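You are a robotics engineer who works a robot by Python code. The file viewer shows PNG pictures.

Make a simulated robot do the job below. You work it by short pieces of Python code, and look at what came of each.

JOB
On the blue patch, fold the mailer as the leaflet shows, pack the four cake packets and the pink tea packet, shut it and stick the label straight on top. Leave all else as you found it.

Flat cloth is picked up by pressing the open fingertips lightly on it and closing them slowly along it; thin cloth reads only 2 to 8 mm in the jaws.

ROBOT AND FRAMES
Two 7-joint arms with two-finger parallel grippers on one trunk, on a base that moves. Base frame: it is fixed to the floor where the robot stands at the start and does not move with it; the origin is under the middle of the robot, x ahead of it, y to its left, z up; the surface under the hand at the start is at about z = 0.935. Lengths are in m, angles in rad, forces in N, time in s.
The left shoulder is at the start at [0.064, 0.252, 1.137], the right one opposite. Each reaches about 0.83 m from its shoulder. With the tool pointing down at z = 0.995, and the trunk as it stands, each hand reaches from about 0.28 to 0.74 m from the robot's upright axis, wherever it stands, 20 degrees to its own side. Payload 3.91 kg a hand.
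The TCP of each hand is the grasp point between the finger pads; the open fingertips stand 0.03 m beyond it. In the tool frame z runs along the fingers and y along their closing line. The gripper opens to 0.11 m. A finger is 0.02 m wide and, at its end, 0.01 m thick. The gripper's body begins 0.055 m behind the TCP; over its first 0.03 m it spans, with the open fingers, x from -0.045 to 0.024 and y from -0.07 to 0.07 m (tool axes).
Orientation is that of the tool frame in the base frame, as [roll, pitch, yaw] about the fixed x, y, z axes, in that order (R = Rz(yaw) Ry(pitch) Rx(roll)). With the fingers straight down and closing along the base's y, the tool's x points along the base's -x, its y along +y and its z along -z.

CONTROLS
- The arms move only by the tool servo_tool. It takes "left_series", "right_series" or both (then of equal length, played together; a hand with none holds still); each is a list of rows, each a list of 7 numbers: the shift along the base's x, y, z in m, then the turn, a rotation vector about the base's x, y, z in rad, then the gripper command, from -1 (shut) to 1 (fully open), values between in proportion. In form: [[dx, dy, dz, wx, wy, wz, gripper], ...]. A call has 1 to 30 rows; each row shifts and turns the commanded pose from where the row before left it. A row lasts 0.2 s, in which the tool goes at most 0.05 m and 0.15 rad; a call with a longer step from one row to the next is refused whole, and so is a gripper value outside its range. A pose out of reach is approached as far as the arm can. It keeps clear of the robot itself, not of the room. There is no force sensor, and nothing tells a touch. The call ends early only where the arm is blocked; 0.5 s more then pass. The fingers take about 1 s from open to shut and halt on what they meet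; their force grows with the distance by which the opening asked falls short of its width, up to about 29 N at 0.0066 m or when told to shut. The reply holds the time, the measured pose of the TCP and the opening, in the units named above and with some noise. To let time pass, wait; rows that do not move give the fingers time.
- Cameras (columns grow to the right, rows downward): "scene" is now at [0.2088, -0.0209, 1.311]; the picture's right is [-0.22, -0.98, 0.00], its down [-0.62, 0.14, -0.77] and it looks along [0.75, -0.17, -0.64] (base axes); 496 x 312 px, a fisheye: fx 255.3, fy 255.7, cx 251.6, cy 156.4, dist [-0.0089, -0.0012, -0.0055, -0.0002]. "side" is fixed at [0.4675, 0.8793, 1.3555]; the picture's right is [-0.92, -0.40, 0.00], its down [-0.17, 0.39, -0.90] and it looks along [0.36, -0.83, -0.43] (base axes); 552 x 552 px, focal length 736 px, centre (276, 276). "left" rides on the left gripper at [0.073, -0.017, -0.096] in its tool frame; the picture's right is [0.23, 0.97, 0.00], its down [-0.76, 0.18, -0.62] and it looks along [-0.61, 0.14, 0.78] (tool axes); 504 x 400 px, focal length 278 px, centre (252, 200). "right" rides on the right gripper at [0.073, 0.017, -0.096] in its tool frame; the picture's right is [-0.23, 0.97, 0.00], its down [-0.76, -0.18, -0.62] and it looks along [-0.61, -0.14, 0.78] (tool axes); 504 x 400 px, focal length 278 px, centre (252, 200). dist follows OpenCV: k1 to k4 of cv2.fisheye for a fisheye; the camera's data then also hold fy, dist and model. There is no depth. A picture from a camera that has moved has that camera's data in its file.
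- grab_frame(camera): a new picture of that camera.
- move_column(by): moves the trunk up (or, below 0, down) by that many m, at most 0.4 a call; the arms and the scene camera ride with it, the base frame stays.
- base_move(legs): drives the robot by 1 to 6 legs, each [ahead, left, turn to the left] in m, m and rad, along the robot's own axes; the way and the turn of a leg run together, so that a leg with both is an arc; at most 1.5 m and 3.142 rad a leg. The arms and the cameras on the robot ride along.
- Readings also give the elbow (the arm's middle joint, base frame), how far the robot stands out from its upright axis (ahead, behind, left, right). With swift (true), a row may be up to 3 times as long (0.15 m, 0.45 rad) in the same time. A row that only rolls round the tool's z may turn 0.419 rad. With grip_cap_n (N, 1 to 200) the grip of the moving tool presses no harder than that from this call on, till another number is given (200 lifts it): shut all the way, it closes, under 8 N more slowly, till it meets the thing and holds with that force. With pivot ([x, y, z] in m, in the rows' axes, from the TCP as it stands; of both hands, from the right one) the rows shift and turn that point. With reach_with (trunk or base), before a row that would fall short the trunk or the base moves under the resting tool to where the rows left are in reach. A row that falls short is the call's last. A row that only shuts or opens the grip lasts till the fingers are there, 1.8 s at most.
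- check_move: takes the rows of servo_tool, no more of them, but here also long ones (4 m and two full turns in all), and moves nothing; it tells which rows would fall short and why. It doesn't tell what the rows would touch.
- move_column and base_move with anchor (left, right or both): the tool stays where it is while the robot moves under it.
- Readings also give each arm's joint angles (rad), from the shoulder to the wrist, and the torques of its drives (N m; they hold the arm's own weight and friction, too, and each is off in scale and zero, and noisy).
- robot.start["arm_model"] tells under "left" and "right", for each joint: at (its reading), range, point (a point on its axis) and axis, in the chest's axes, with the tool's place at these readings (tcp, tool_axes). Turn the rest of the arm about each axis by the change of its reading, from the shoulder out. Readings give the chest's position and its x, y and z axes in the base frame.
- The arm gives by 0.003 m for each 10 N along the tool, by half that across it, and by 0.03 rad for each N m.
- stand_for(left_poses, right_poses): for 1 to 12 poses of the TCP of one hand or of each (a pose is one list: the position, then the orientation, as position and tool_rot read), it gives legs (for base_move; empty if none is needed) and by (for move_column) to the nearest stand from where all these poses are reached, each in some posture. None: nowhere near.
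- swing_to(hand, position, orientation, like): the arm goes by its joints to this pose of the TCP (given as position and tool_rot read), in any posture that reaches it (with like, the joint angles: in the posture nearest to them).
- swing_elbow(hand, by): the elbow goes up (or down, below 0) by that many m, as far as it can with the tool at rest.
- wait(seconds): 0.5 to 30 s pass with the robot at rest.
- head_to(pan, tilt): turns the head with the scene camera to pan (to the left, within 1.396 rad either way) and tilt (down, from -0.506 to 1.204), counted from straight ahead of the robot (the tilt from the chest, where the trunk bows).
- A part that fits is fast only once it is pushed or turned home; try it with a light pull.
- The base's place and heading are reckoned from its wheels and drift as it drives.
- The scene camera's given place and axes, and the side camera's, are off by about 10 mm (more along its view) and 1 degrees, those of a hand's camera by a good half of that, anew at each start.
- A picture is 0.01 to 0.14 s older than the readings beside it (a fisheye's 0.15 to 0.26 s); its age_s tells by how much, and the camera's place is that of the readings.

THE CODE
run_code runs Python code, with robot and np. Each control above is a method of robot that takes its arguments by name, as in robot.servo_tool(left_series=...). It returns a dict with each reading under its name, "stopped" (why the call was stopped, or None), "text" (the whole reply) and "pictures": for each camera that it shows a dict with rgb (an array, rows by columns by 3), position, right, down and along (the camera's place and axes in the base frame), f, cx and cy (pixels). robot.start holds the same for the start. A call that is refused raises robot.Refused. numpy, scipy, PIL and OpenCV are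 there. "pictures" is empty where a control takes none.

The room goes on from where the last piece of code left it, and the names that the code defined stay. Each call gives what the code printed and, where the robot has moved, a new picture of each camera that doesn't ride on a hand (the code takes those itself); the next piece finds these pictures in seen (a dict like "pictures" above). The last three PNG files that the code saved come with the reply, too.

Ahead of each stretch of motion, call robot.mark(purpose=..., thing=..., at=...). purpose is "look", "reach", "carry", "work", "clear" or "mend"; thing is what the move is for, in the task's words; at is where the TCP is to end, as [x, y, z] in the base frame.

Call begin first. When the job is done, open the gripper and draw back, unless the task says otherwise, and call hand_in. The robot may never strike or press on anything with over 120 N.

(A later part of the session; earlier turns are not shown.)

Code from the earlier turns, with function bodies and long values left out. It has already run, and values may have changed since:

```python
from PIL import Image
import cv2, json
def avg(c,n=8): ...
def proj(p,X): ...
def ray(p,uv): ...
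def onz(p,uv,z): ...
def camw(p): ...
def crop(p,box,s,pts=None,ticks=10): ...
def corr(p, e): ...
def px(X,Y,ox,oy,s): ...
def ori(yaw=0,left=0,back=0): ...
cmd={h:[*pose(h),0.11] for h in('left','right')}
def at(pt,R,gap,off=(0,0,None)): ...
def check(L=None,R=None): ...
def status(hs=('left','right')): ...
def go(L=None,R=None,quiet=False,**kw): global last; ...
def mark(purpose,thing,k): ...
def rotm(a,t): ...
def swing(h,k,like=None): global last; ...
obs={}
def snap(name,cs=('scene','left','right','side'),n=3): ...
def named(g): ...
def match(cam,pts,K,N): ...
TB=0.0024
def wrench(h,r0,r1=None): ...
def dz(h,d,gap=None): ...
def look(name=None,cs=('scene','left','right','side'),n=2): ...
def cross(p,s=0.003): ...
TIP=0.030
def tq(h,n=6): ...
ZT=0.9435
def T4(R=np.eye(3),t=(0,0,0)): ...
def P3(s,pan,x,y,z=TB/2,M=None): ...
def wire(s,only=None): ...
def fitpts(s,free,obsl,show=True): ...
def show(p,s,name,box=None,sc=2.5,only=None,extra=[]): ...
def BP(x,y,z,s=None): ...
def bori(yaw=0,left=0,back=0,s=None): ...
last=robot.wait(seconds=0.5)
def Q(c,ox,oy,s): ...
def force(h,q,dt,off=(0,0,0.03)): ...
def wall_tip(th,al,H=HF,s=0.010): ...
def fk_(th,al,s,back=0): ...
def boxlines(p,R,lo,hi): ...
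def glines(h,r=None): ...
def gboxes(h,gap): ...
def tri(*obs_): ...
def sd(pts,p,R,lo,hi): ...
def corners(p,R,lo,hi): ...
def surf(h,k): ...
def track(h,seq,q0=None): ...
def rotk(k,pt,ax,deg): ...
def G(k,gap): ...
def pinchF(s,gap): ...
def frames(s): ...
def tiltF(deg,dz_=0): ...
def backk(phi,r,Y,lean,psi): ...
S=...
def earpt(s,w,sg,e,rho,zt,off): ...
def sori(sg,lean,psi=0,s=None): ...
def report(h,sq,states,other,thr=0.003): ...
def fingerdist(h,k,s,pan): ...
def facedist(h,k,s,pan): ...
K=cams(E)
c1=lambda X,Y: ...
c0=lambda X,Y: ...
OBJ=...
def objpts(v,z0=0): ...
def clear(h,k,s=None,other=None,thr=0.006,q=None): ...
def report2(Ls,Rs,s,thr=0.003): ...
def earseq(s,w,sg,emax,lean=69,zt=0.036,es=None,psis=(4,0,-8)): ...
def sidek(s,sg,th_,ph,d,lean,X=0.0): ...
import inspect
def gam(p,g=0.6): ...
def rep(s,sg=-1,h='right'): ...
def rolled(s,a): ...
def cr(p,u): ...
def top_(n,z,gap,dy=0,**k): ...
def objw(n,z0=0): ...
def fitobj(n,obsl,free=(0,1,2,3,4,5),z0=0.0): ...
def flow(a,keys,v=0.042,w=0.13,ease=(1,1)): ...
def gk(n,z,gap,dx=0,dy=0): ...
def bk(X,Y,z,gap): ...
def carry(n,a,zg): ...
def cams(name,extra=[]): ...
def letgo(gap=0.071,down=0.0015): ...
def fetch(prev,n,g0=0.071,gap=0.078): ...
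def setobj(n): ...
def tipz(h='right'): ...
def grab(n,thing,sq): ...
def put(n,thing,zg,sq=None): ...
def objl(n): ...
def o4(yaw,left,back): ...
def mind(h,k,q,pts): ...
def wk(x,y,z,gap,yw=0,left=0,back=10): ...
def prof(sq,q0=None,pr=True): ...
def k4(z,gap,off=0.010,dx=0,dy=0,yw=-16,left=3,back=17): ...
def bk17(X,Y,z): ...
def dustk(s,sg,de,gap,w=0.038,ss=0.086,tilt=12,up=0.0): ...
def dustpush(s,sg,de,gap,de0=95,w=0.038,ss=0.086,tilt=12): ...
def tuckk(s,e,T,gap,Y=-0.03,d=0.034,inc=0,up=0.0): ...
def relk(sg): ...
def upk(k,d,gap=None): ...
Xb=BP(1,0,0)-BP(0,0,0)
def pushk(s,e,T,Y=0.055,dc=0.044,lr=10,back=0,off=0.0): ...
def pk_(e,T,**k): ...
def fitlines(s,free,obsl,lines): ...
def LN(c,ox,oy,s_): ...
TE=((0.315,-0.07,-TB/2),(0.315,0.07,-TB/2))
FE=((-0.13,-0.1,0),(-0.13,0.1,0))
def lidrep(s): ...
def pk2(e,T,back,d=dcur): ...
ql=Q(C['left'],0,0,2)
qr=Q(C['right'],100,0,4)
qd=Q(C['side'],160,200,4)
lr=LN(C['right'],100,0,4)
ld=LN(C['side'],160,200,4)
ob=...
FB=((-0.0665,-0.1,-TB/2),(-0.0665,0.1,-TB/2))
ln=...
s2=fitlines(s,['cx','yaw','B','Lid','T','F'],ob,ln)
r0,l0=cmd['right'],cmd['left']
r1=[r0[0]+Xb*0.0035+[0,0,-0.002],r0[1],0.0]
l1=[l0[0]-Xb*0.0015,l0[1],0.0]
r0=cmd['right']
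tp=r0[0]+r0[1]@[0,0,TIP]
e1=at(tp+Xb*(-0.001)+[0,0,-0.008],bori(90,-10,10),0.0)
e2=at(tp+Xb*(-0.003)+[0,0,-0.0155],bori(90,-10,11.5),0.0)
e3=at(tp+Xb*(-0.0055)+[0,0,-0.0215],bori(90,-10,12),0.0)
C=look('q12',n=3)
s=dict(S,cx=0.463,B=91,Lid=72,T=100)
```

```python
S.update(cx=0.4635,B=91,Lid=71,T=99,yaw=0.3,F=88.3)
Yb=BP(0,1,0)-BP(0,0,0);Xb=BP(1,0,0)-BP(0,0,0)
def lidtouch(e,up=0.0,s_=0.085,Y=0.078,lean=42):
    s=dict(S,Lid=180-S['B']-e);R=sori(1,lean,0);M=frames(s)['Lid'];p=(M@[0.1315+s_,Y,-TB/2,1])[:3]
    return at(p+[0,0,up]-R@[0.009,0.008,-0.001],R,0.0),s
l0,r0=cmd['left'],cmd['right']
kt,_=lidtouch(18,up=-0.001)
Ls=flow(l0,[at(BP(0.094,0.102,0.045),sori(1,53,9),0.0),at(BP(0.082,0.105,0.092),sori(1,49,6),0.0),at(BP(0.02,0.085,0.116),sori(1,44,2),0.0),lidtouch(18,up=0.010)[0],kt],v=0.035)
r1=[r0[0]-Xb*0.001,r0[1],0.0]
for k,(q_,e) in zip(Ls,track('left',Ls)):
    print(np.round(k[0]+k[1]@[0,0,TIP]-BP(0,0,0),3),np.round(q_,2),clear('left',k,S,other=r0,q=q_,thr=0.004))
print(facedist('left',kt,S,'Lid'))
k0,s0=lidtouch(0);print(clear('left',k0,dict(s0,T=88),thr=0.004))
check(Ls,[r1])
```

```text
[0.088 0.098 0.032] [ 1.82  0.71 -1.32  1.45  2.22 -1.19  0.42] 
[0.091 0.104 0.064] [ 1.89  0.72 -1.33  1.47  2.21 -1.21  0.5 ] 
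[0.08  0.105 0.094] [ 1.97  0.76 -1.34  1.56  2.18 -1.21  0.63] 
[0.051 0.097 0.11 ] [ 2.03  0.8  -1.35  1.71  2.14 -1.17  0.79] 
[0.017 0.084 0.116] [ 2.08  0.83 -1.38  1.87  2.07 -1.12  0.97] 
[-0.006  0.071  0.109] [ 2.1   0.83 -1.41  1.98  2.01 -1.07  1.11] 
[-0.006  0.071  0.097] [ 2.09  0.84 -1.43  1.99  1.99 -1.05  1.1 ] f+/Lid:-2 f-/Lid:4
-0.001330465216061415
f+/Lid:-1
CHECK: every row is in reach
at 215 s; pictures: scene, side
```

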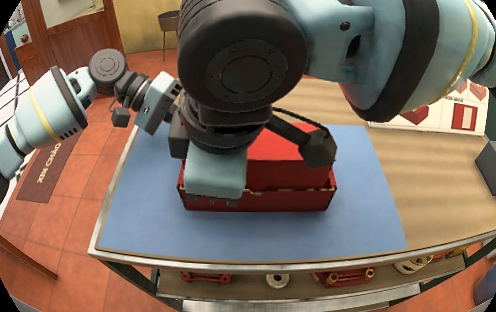

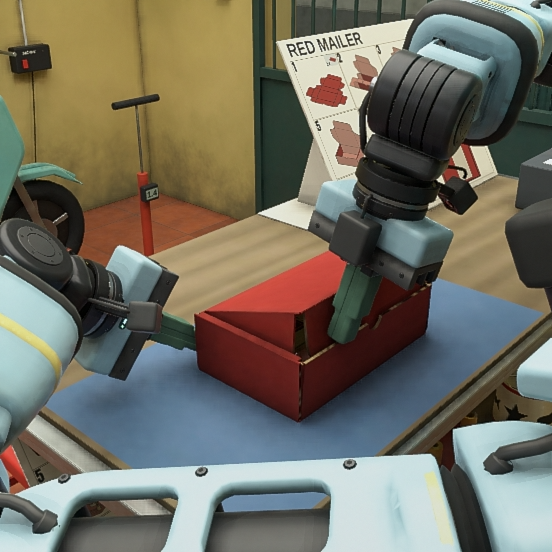

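```python
mark('reach','lid of the mailer',kt)
go(Ls,[r1])
C=look('q13',n=2)
show(gam(C['right'],0.7),None,'b.png',box=(0,0,400,300),sc=3,only=['T','F'])
show(gam(C['left'],0.7),S,'a.png',box=(0,0,504,300),sc=2.5,only=['Lid','F','L'])
```

```text
t 216.9
left p [0.4575 0.0905 1.0661] err mm [0.5 1.3 3.1] rot [-0.002 -0.001  0.001] gap 0.0 q [2.073, 0.841, -1.4, 1.983, 1.984, -1.072, 1.105] tq [14.37, 1.65, 7.0, -0.26, -0.6, 0.18, 0.09]
right p [0.3844 0.0498 1.0416] err mm [-1.6  1.5 -0.9] rot [0.001 0.002 0.001] gap 0.0 q [2.391, 0.209, -1.616, 1.993, 1.656, -1.33, 0.244] tq [13.81, 1.85, 7.79, -2.93, -0.24, 0.19, 0.06]
at 217 s; pictures: scene, side, b.png, a.png
```

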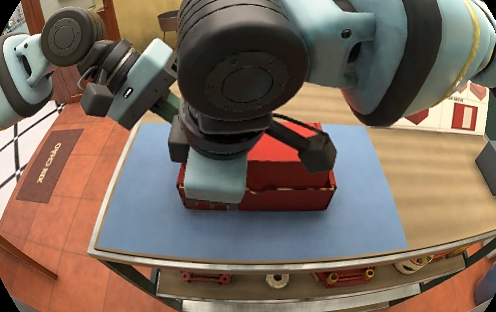

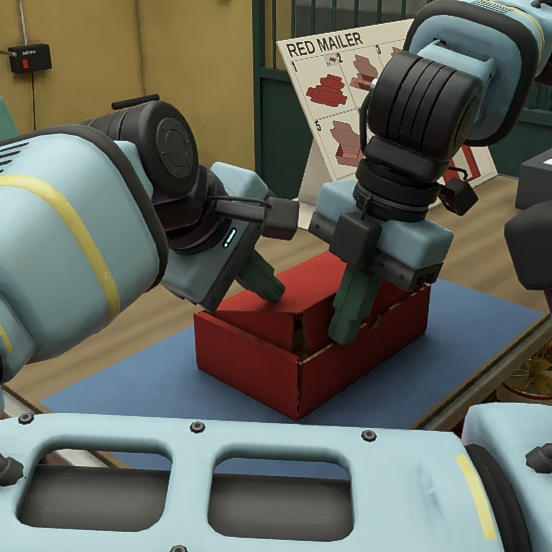

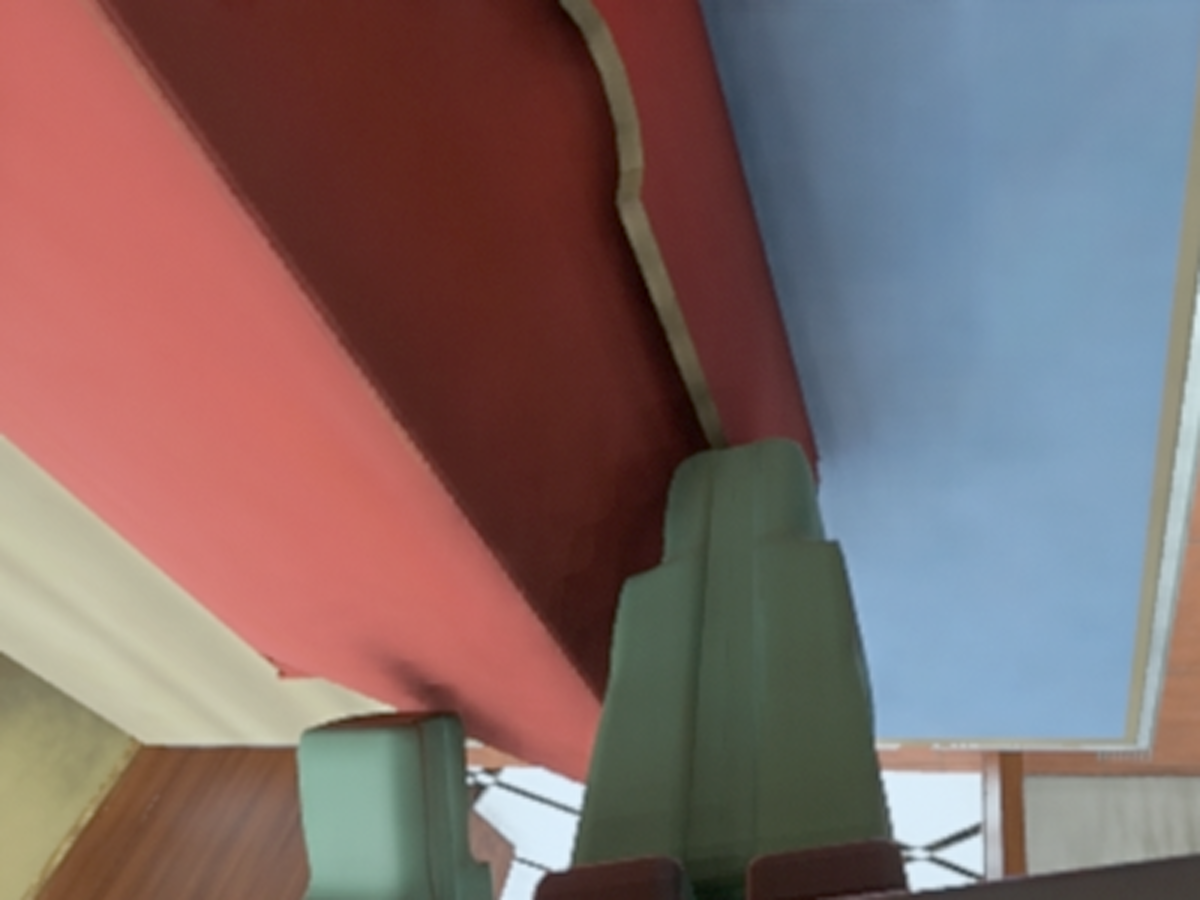

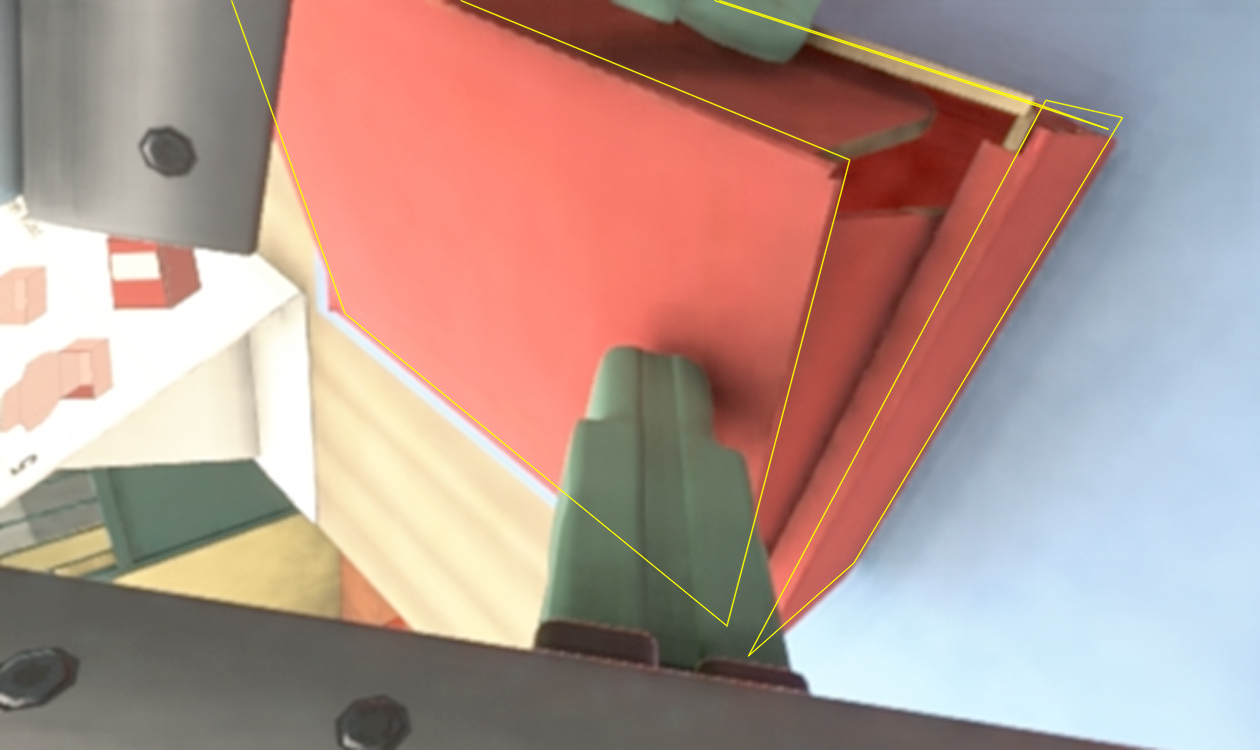

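```python
S.update(cx=0.4648,yaw=-0.5)
Yb=BP(0,1,0)-BP(0,0,0);Xb=BP(1,0,0)-BP(0,0,0)
l0,r0=cmd['left'],cmd['right']
off=l0[0]-lidtouch(18,up=-0.001)[0][0]
def lt(e,up):
    k,_=lidtouch(e,up=up);k[0]=k[0]+off*[1,1,0];return k
Ls=[lt(17,-0.003),lt(14,-0.004),lt(9.5,-0.004),lt(5,-0.004),lt(1.5,-0.004),lt(0,-0.004)]
ra=[r0[0]-Xb*0.006+[0,0,0.001],r0[1],0.0];rb=[r0[0]-Xb*0.018+[0,0,0.008],r0[1],0.0]
rc=at(BP(-0.095,-0.04,0.125),bori(62,-8,8),0.012)
Rs=[ra,rb]+flow(rb,[rc],ease=(0,1))
print(len(Rs))
mark('work','lid of the mailer',Ls[-1])
go(Ls,Rs)
print(tipz('left')-BP(0,0,0))
C=look('q14',n=3);s=dict(S,Lid=89,T=86,F=86)
show(gam(C['right'],0.7),s,'b.png',box=(0,0,504,300),sc=2.5,only=['Lid','F'])
show(gam(C['left'],0.7),s,'a.png',box=(0,0,504,300),sc=2.5,only=['Lid','F'])
```

```text
7
t 218.8
left p [0.4533 0.0907 1.036 ] err mm [0.9 1.4 2.2] rot [-0.002 -0.003  0.004] gap 0.0 q [2.014, 0.853, -1.422, 2.011, 1.937, -1.03, 1.08] tq [15.22, 1.11, 7.36, 1.08, -0.13, 0.21, 0.21]
right p [ 0.3654 -0.045   1.0981] err mm [0.2 0.5 0.2] rot [ 0.004 -0.     0.   ] gap 0.0122 q [2.506, 0.487, -1.55, 2.14, 1.897, -1.422, 0.604] tq [12.71, -0.16, 7.02, -3.86, -0.08, 0.24, 0.01]
[-0.01154594  0.07271243  0.07023698]
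at 219 s; pictures: scene, side, b.png, a.png
```

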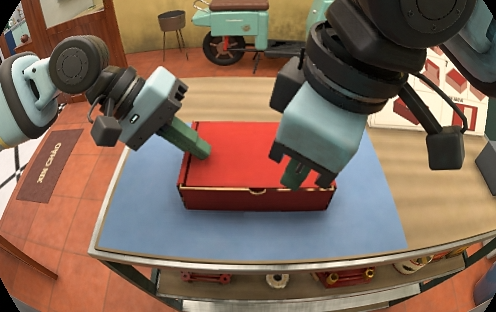

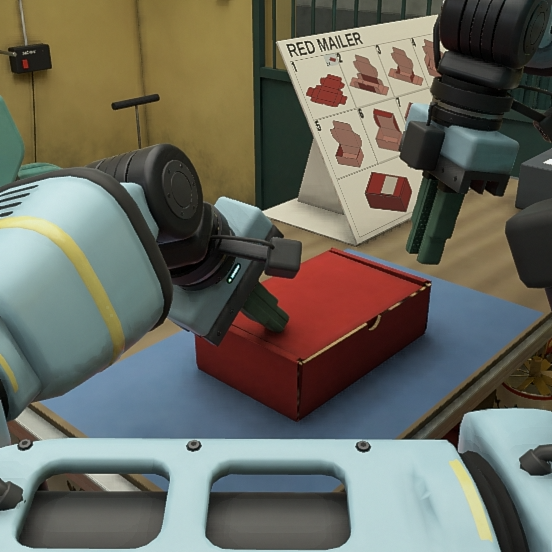

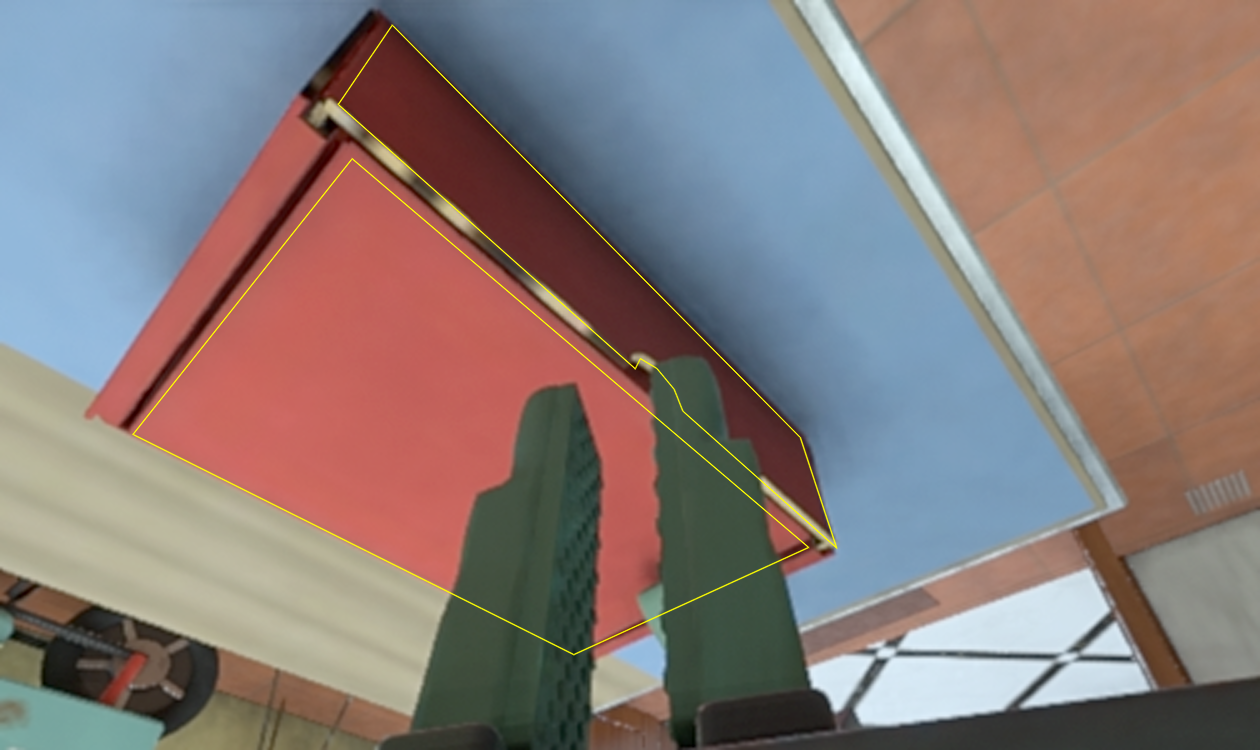

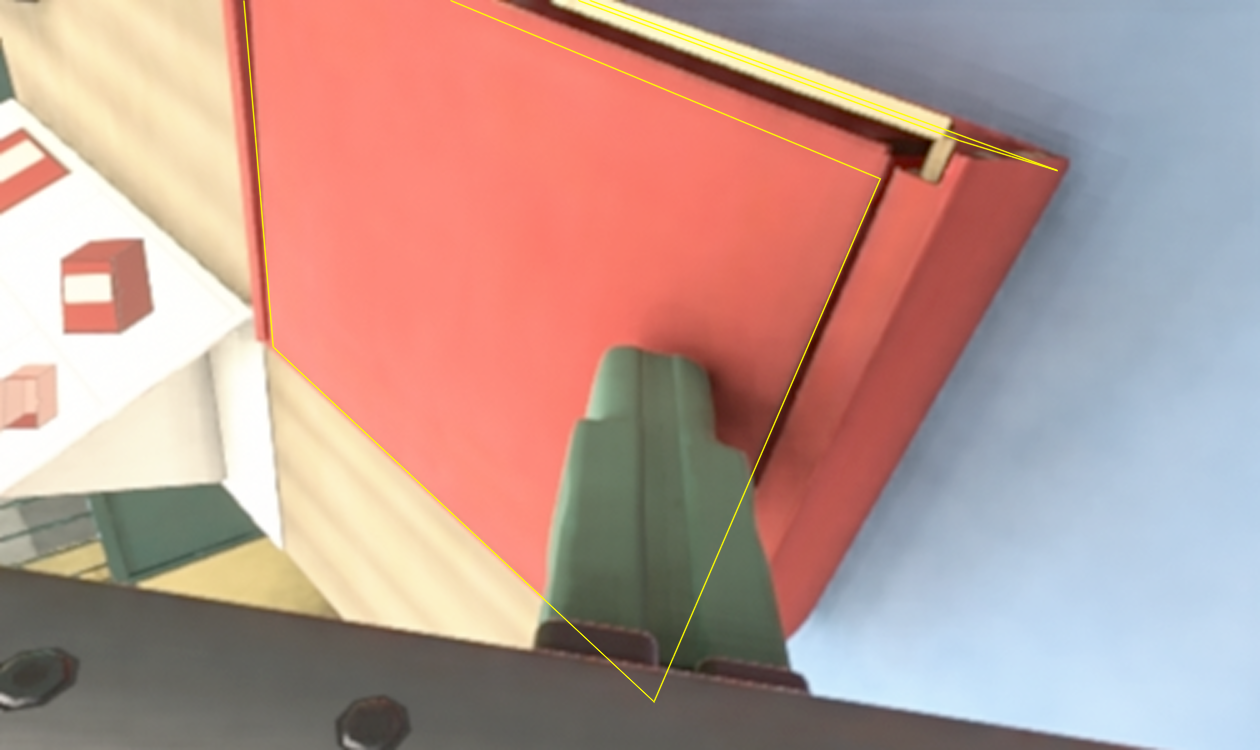

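```python
l0=cmd['left'];l1=at(BP(-0.012,0.12,0.12),sori(1,36,0),0.0)
mark('clear','lid of the mailer',l1)
go(L=flow(l0,[[l0[0]+[0,0.002,0.012],l0[1],0.0],l1],v=0.03))
C=look('q15',n=3)
show(gam(C['right'],0.7),s,'b.png',box=(0,0,504,300),sc=2.5,only=['Lid','F'])
show(gam(C['left'],0.7),s,'a.png',box=(0,0,504,300),sc=2.5,only=['Lid','F'])
show(gam(K['R0'],0.8),None,'c.png',box=(0,0,504,330),sc=2.5)
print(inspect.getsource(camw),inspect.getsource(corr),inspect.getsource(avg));print(last['head pan, tilt'])
```

```text
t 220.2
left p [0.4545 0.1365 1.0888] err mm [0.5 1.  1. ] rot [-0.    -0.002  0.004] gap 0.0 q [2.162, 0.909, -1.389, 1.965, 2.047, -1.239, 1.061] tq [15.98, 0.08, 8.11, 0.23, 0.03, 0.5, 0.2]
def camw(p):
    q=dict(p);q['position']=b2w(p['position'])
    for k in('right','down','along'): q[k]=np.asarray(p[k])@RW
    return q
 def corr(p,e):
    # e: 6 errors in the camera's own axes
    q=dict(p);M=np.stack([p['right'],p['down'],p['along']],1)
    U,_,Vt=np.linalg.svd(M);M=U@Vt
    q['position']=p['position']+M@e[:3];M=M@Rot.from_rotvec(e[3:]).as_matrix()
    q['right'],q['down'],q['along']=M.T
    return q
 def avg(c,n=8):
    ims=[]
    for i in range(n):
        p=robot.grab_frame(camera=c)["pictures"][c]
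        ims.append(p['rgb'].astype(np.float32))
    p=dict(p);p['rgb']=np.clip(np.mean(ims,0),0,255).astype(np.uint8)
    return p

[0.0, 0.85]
at 220 s; pictures: scene, side, b.png, a.png, c.png
```

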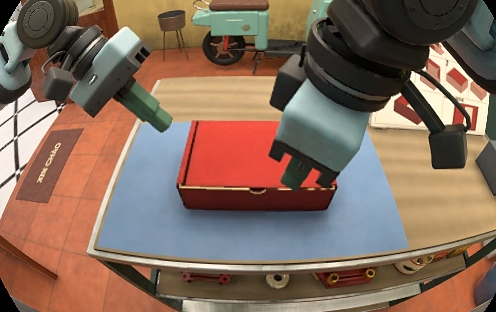

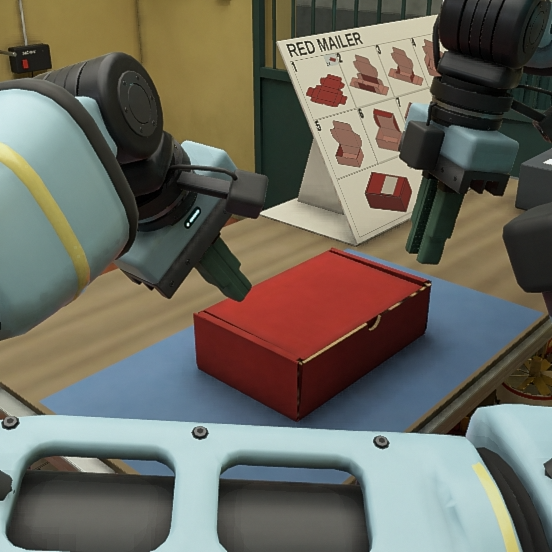

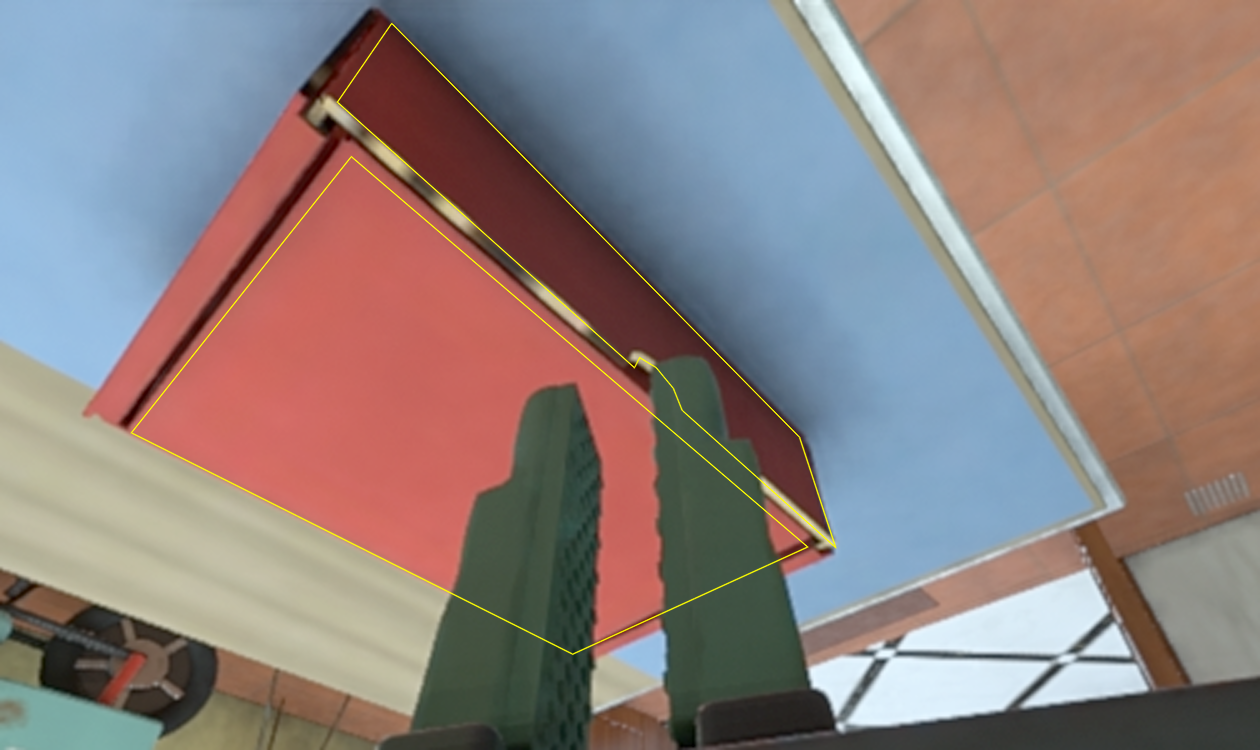

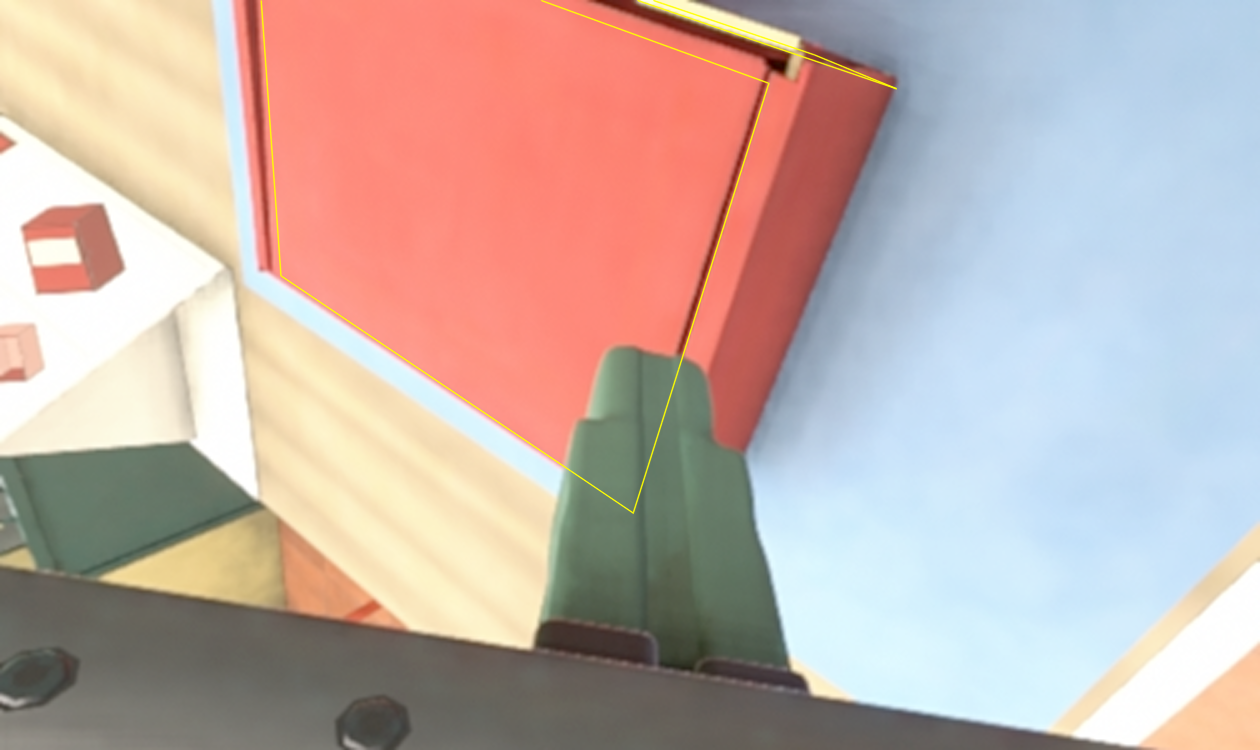

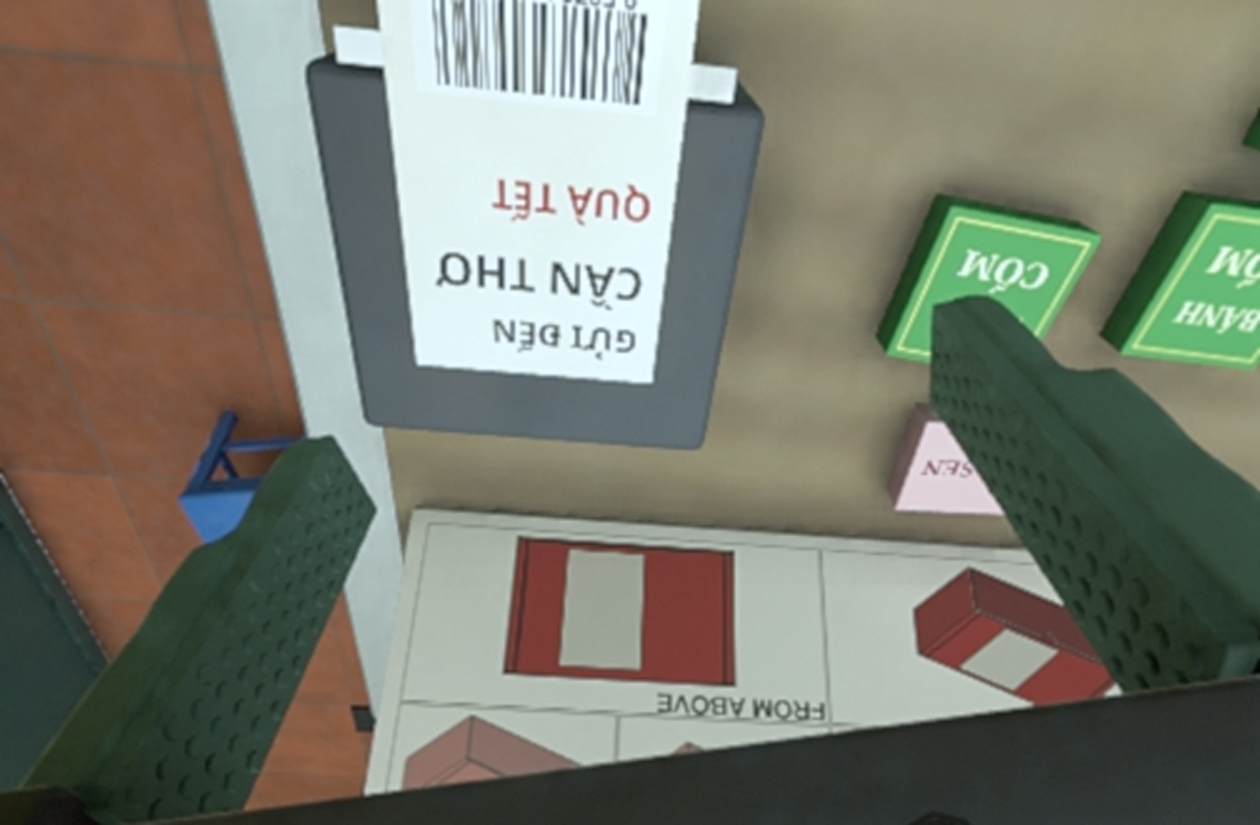

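```python
for nm in ('C0','L0','R0','R1'):
    print(nm,np.round(proj(K[nm],np.array([0.42,-0.61,ZT+0.075]))))
u=proj(K['C0'],np.array([0.44,-0.61,ZT+0.06])).astype(int)
Image.fromarray(crop(K['C0'],(u[0]-70,u[1]-55,u[0]+70,u[1]+55),8)).save('a.png')
show(gam(K['L0'],0.8),None,'b.png',box=(0,0,504,330),sc=2.5)
c=avg('side',6)
Image.fromarray(crop(obs['q6']['side'],(400,70,500,210),8)).save('c.png')
```

```text
C0 [378. 177.]
L0 [-496.   -0.]
R0 [215.  72.]
R1 [-187.  127.]
at 220 s; pictures: a.png, b.png, c.png
```

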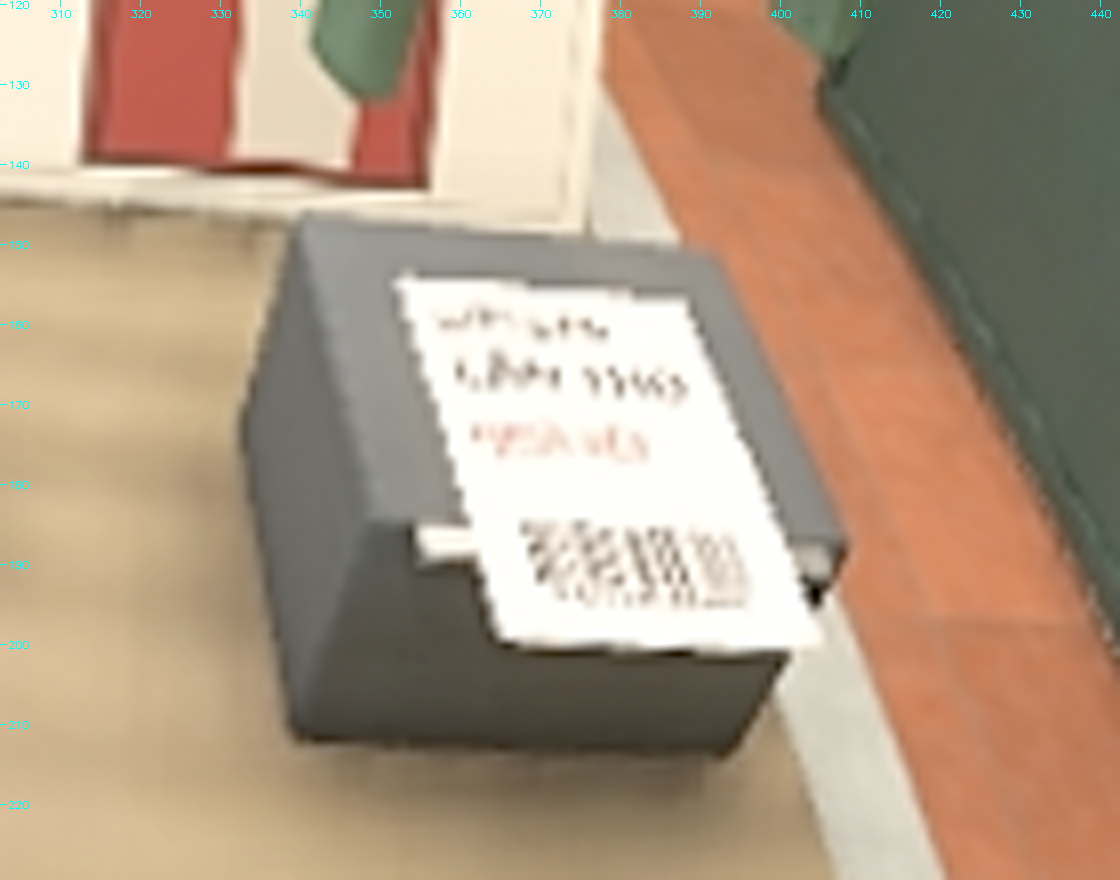

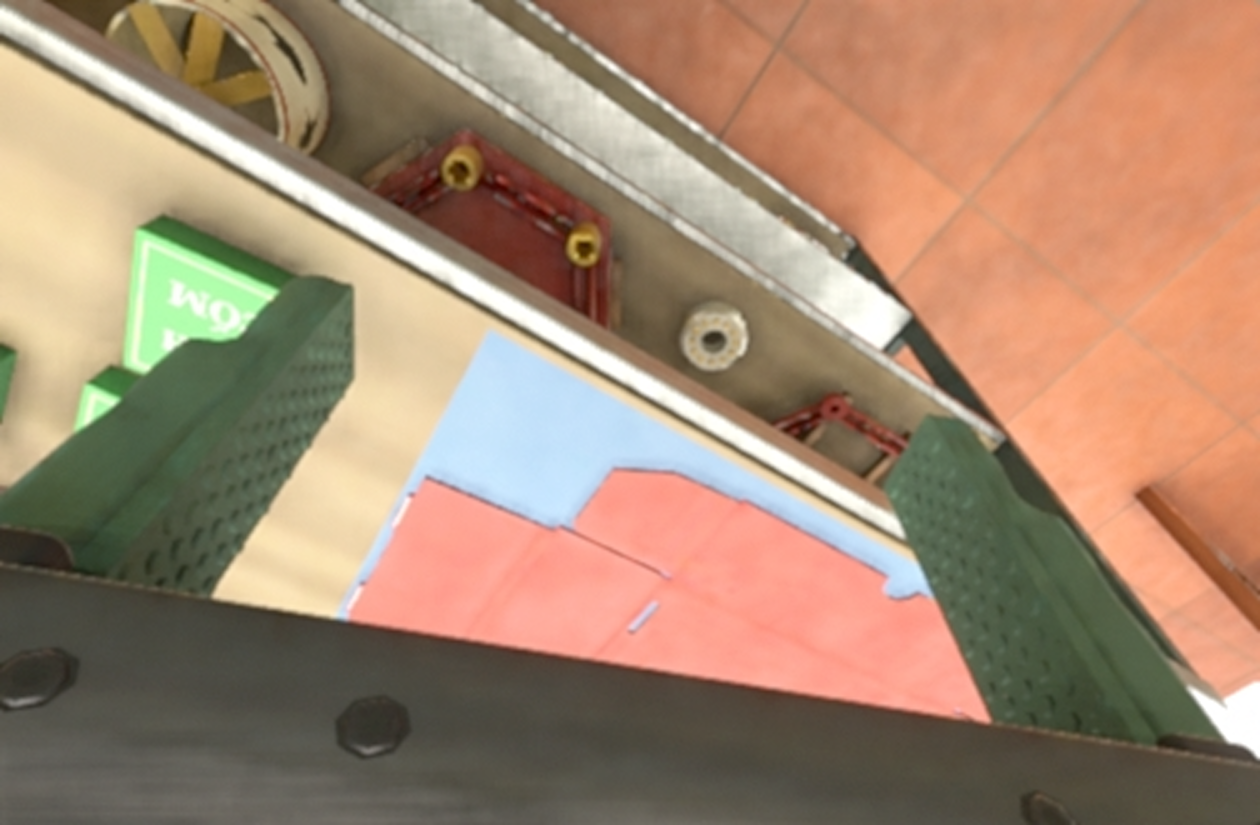

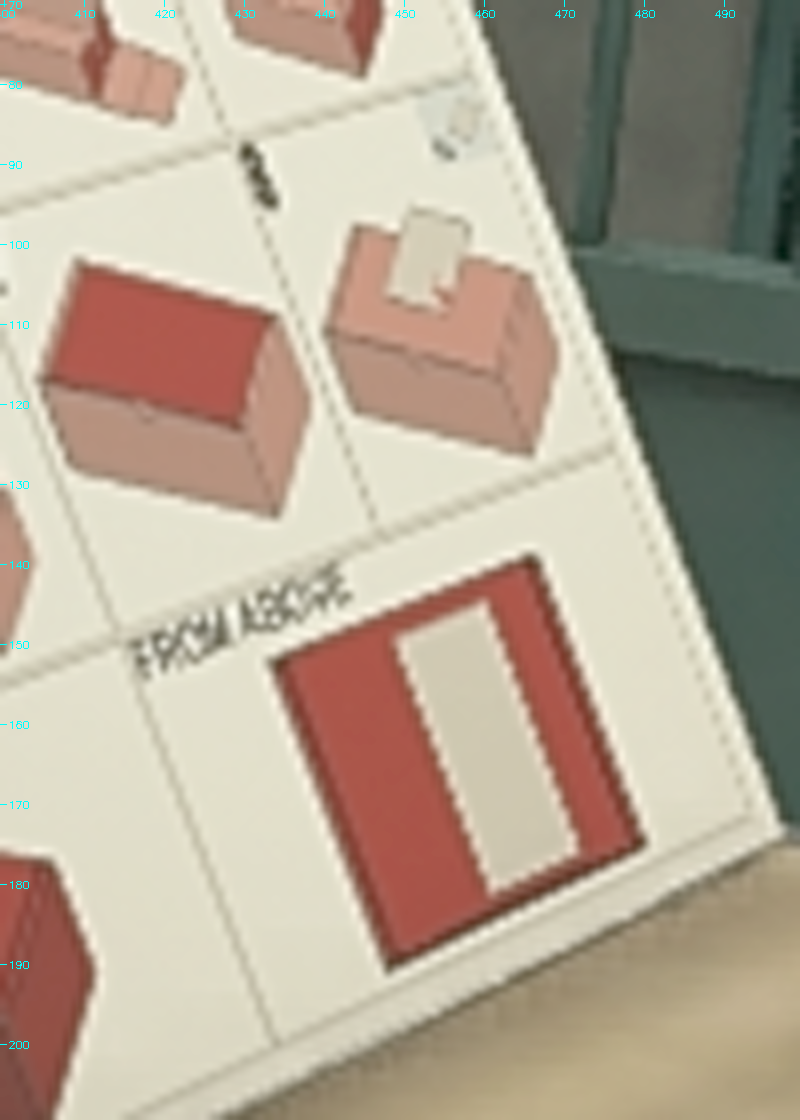

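```python
a=lambda X,Y:np.array(px(X,Y,0,0,2.5))
def tr2(obs_):
    A_m=np.zeros((3,3));b=np.zeros(3)
    for c,uv in obs_:
        d=ray(c,np.array(uv,float));d=d/np.linalg.norm(d);Pm=np.eye(3)-np.outer(d,d);A_m+=Pm;b+=Pm@c['position']
    p=np.linalg.solve(A_m,b);return p,[np.round(proj(c,p)-uv,1).tolist() for c,uv in obs_]
for nm,r,c in [('label far left',a(654,383),(352,154)),('label far right',a(417,366),(388.5,157)),('top far left',a(703,450),(340,146)),('top far right',a(364,423),(392,151.5)),('top near left',a(766,108),(349,185)),('top near right',a(306,60),(408.5,188)),('bar left',a(738,68),(355.5,189))]:
    p,e=tr2([(K['R0'],r),(K['C0'],c)]);print(nm,np.round(p-[0,0,ZT],4),e)
for nm,c in [('bottom near left',(339.5,212)),('bottom near right',(394,214)),('bottom far left',(332.5,174))]: print(nm,np.round(onz(K['C0'],np.array(c),ZT),4))
for z in (0.07,0.075,0.08):
    print(z,[np.round(onz(K['C0'],np.array(c),ZT+z)[:2],4) for c in [(365,199),(405.5,200),(352,154),(388.5,157)]])
# leaflet's top view
src=np.float32([[520,538],[735,551],[735,685],[505,673]]);dst=np.float32([[-0.1092,-0.068],[0.1092,-0.068],[0.1092,0.068],[-0.1092,0.068]])
H=cv2.getPerspectiveTransform(src,dst);print(np.round(cv2.perspectiveTransform(np.float32([[[567,549],[644,554],[641,669],[559,665]]]),H)[0],4))
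```

```text
label far left [ 0.4794 -0.5705  0.0759] [[0.4, 0.5], [0.2, 0.2]]
label far right [ 0.4783 -0.6479  0.0783] [[-0.2, -0.1], [-0.1, -0.0]]
top far left [ 0.5049 -0.5502  0.0743] [[-0.1, -0.2], [-0.1, -0.1]]
top far right [ 0.5065 -0.6692  0.0719] [[0.9, 0.6], [0.4, 0.2]]
top near left [ 0.397  -0.5502  0.0736] [[0.7, 0.8], [0.3, 0.3]]
top near right [ 0.3974 -0.6673  0.075 ] [[1.9, 1.1], [0.6, 0.1]]
bar left [ 0.3885 -0.5598  0.0741] [[0.3, 0.3], [0.1, 0.1]]
bottom near left [ 0.4005 -0.5528  0.9435]
bottom near right [ 0.4004 -0.6693  0.9435]
bottom far left [ 0.5047 -0.551   0.9435]
0.07 [array([ 0.3714, -0.5744]), array([ 0.3731, -0.6533]), array([ 0.4879, -0.5734]), array([ 0.4894, -0.6548])]
0.075 [array([ 0.3667, -0.5717]), array([ 0.3684, -0.6492]), array([ 0.4812, -0.5707]), array([ 0.4827, -0.6507])]
0.08 [array([ 0.362, -0.569]), array([ 0.3637, -0.6451]), array([ 0.4745, -0.568 ]), array([ 0.4759, -0.6466])]
[[-0.0612 -0.0593]
 [ 0.0165 -0.0589]
 [ 0.0187  0.0575]
 [-0.0593  0.0578]]
at 220 s; pictures: none, as the robot has not moved
```

```python
for n in ['c1','c2','c3','c4','tea']: OBJ.pop(n,None)
OBJ['printer']=[0.452,-0.61,0,0.11,0.12,0.076]
S.update(Lid=89.5,T=87,F=86.5)
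r0=cmd['right']
hl=at([0.3745,-0.610,ZT+0.076+0.028],ori(0.5),0.100)
Rs=flow(r0,[at([0.372,-0.30,ZT+0.135],ori(28,-3,4),0.05),at([0.374,-0.54,ZT+0.125],ori(4),0.095),hl],v=0.045)
report('right',Rs,[S]*len(Rs),cmd['left']);check(R=Rs)
```

```text
[-0.095 -0.062  0.127] [ 2.52  0.56 -1.55  2.18  1.92 -1.44  0.62]  
[-0.095 -0.107  0.13 ] [ 2.53  0.69 -1.56  2.22  1.95 -1.48  0.63]  
[-0.094 -0.153  0.132] [ 2.55  0.83 -1.57  2.25  1.97 -1.53  0.63]  
[-0.094 -0.198  0.134] [ 2.56  0.96 -1.58  2.26  1.99 -1.59  0.62]  
[-0.093 -0.243  0.135] [ 2.57  1.09 -1.6   2.26  1.99 -1.66  0.59]  
[-0.093 -0.289  0.135] [ 2.59  1.2  -1.61  2.23  1.98 -1.73  0.56]  
[-0.092 -0.334  0.135] [ 2.59  1.3  -1.63  2.18  1.95 -1.8   0.51]  
[-0.092 -0.38   0.134] [ 2.6   1.39 -1.64  2.12  1.91 -1.87  0.44]  
[-0.092 -0.426  0.132] [ 2.6   1.46 -1.65  2.04  1.86 -1.92  0.37]  
[-0.091 -0.471  0.13 ] [ 2.6   1.5  -1.65  1.95  1.79 -1.97  0.3 ]  
[-0.091 -0.516  0.127] [ 2.59  1.53 -1.66  1.84  1.72 -2.    0.23]  
[-0.091 -0.56   0.121] [ 2.59  1.55 -1.67  1.72  1.65 -2.01  0.13]  
[-0.09  -0.593  0.11 ] [ 2.57  1.57 -1.69  1.63  1.6  -1.99  0.04]  
[-0.09  -0.608  0.104] [ 2.57  1.57 -1.69  1.58  1.57 -1.97  0.  ]  
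CHECK: every row is in reach
at 220 s; pictures: scene, side
```

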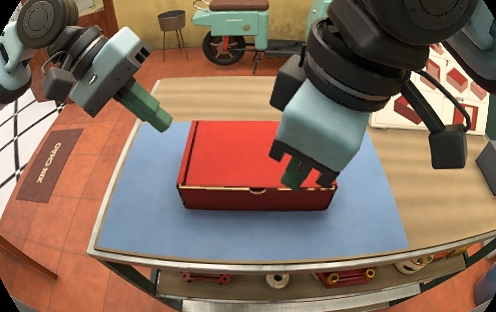

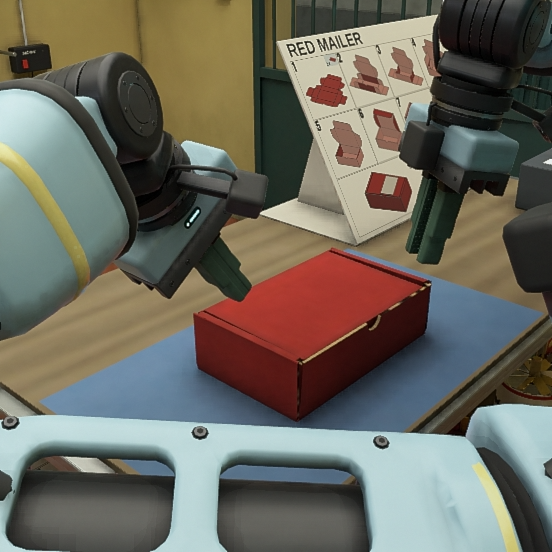

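```python
status()
print(len(Rs)); 
for k in Rs: print(np.round(k[0],4), round(k[2],3))
print(S)
```

```text
left p [0.4545 0.1365 1.0888] err mm [0.5 1.  1. ] rot [-0.    -0.002  0.004] gap 0.0 q [2.162, 0.909, -1.389, 1.965, 2.047, -1.239, 1.061] tq [15.98, 0.08, 8.11, 0.23, 0.03, 0.5, 0.2]
right p [ 0.3654 -0.0445  1.0982] err mm [0.2 0.9 0.3] rot [-0.001  0.002  0.   ] gap 0.0122 q [2.513, 0.485, -1.545, 2.138, 1.904, -1.428, 0.602] tq [12.75, 0.51, 6.93, -3.89, -0.12, 0.16, 0.04]
14
[ 0.3656 -0.0679  1.0997] 0.015
[ 0.3664 -0.1127  1.1028] 0.022
[ 0.3672 -0.1576  1.1051] 0.029
[ 0.368  -0.2025  1.1068] 0.035
[ 0.3688 -0.2475  1.1079] 0.042
[ 0.3697 -0.2925  1.1084] 0.049
[ 0.3705 -0.3377  1.1082] 0.057
[ 0.3713 -0.383   1.1073] 0.065
[ 0.372  -0.4284  1.1057] 0.074
[ 0.3728 -0.4736  1.1034] 0.082
[ 0.3736 -0.5183  1.1003] 0.091
[ 0.3742 -0.5624  1.0943] 0.097
[ 0.3744 -0.5949  1.0832] 0.099
[ 0.3745 -0.61    1.0775] 0.1
{'cx': 0.4648, 'cy': -0.002167192099303845, 'yaw': -0.5, 'F': 86.5, 'B': 91, 'FL': 94, 'FR': 91, 'BL': 88, 'BR': 91, 'L': 90, 'R': 89.76902419341562, 'L1': 76, 'R1': 75.58587772708272, 'L2': 103, 'R2': 102.95383957863667, 'Lid': 89.5, 'T': 87, 'DL': 88, 'DR': 88, 'pitch': 0, 'dz': 0, 'roll': 0}
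at 220 s; pictures: none, as the robot has not moved
```

```python
mark('reach','label',Rs[-1])
go(R=Rs)
o=look('lab1')
Image.fromarray(crop(gam(o['right'],0.9),(0,0,504,400),2.4,ticks=20)).save('r.png')
Image.fromarray(crop(gam(o['scene'],0.9),(250,60,496,312),4,ticks=20)).save('c.png')
```

```text
t 223.3
right p [ 0.3739 -0.61    1.0778] err mm [-0.6  0.   0.3] rot [0.006 0.    0.004] gap 0.1007 q [2.419, 1.571, -1.546, 1.58, 1.581, -1.974, -0.002] tq [5.7, -5.81, 7.72, -0.21, -0.08, 0.12, 0.07]
at 223 s; pictures: scene, side, r.png, c.png
```

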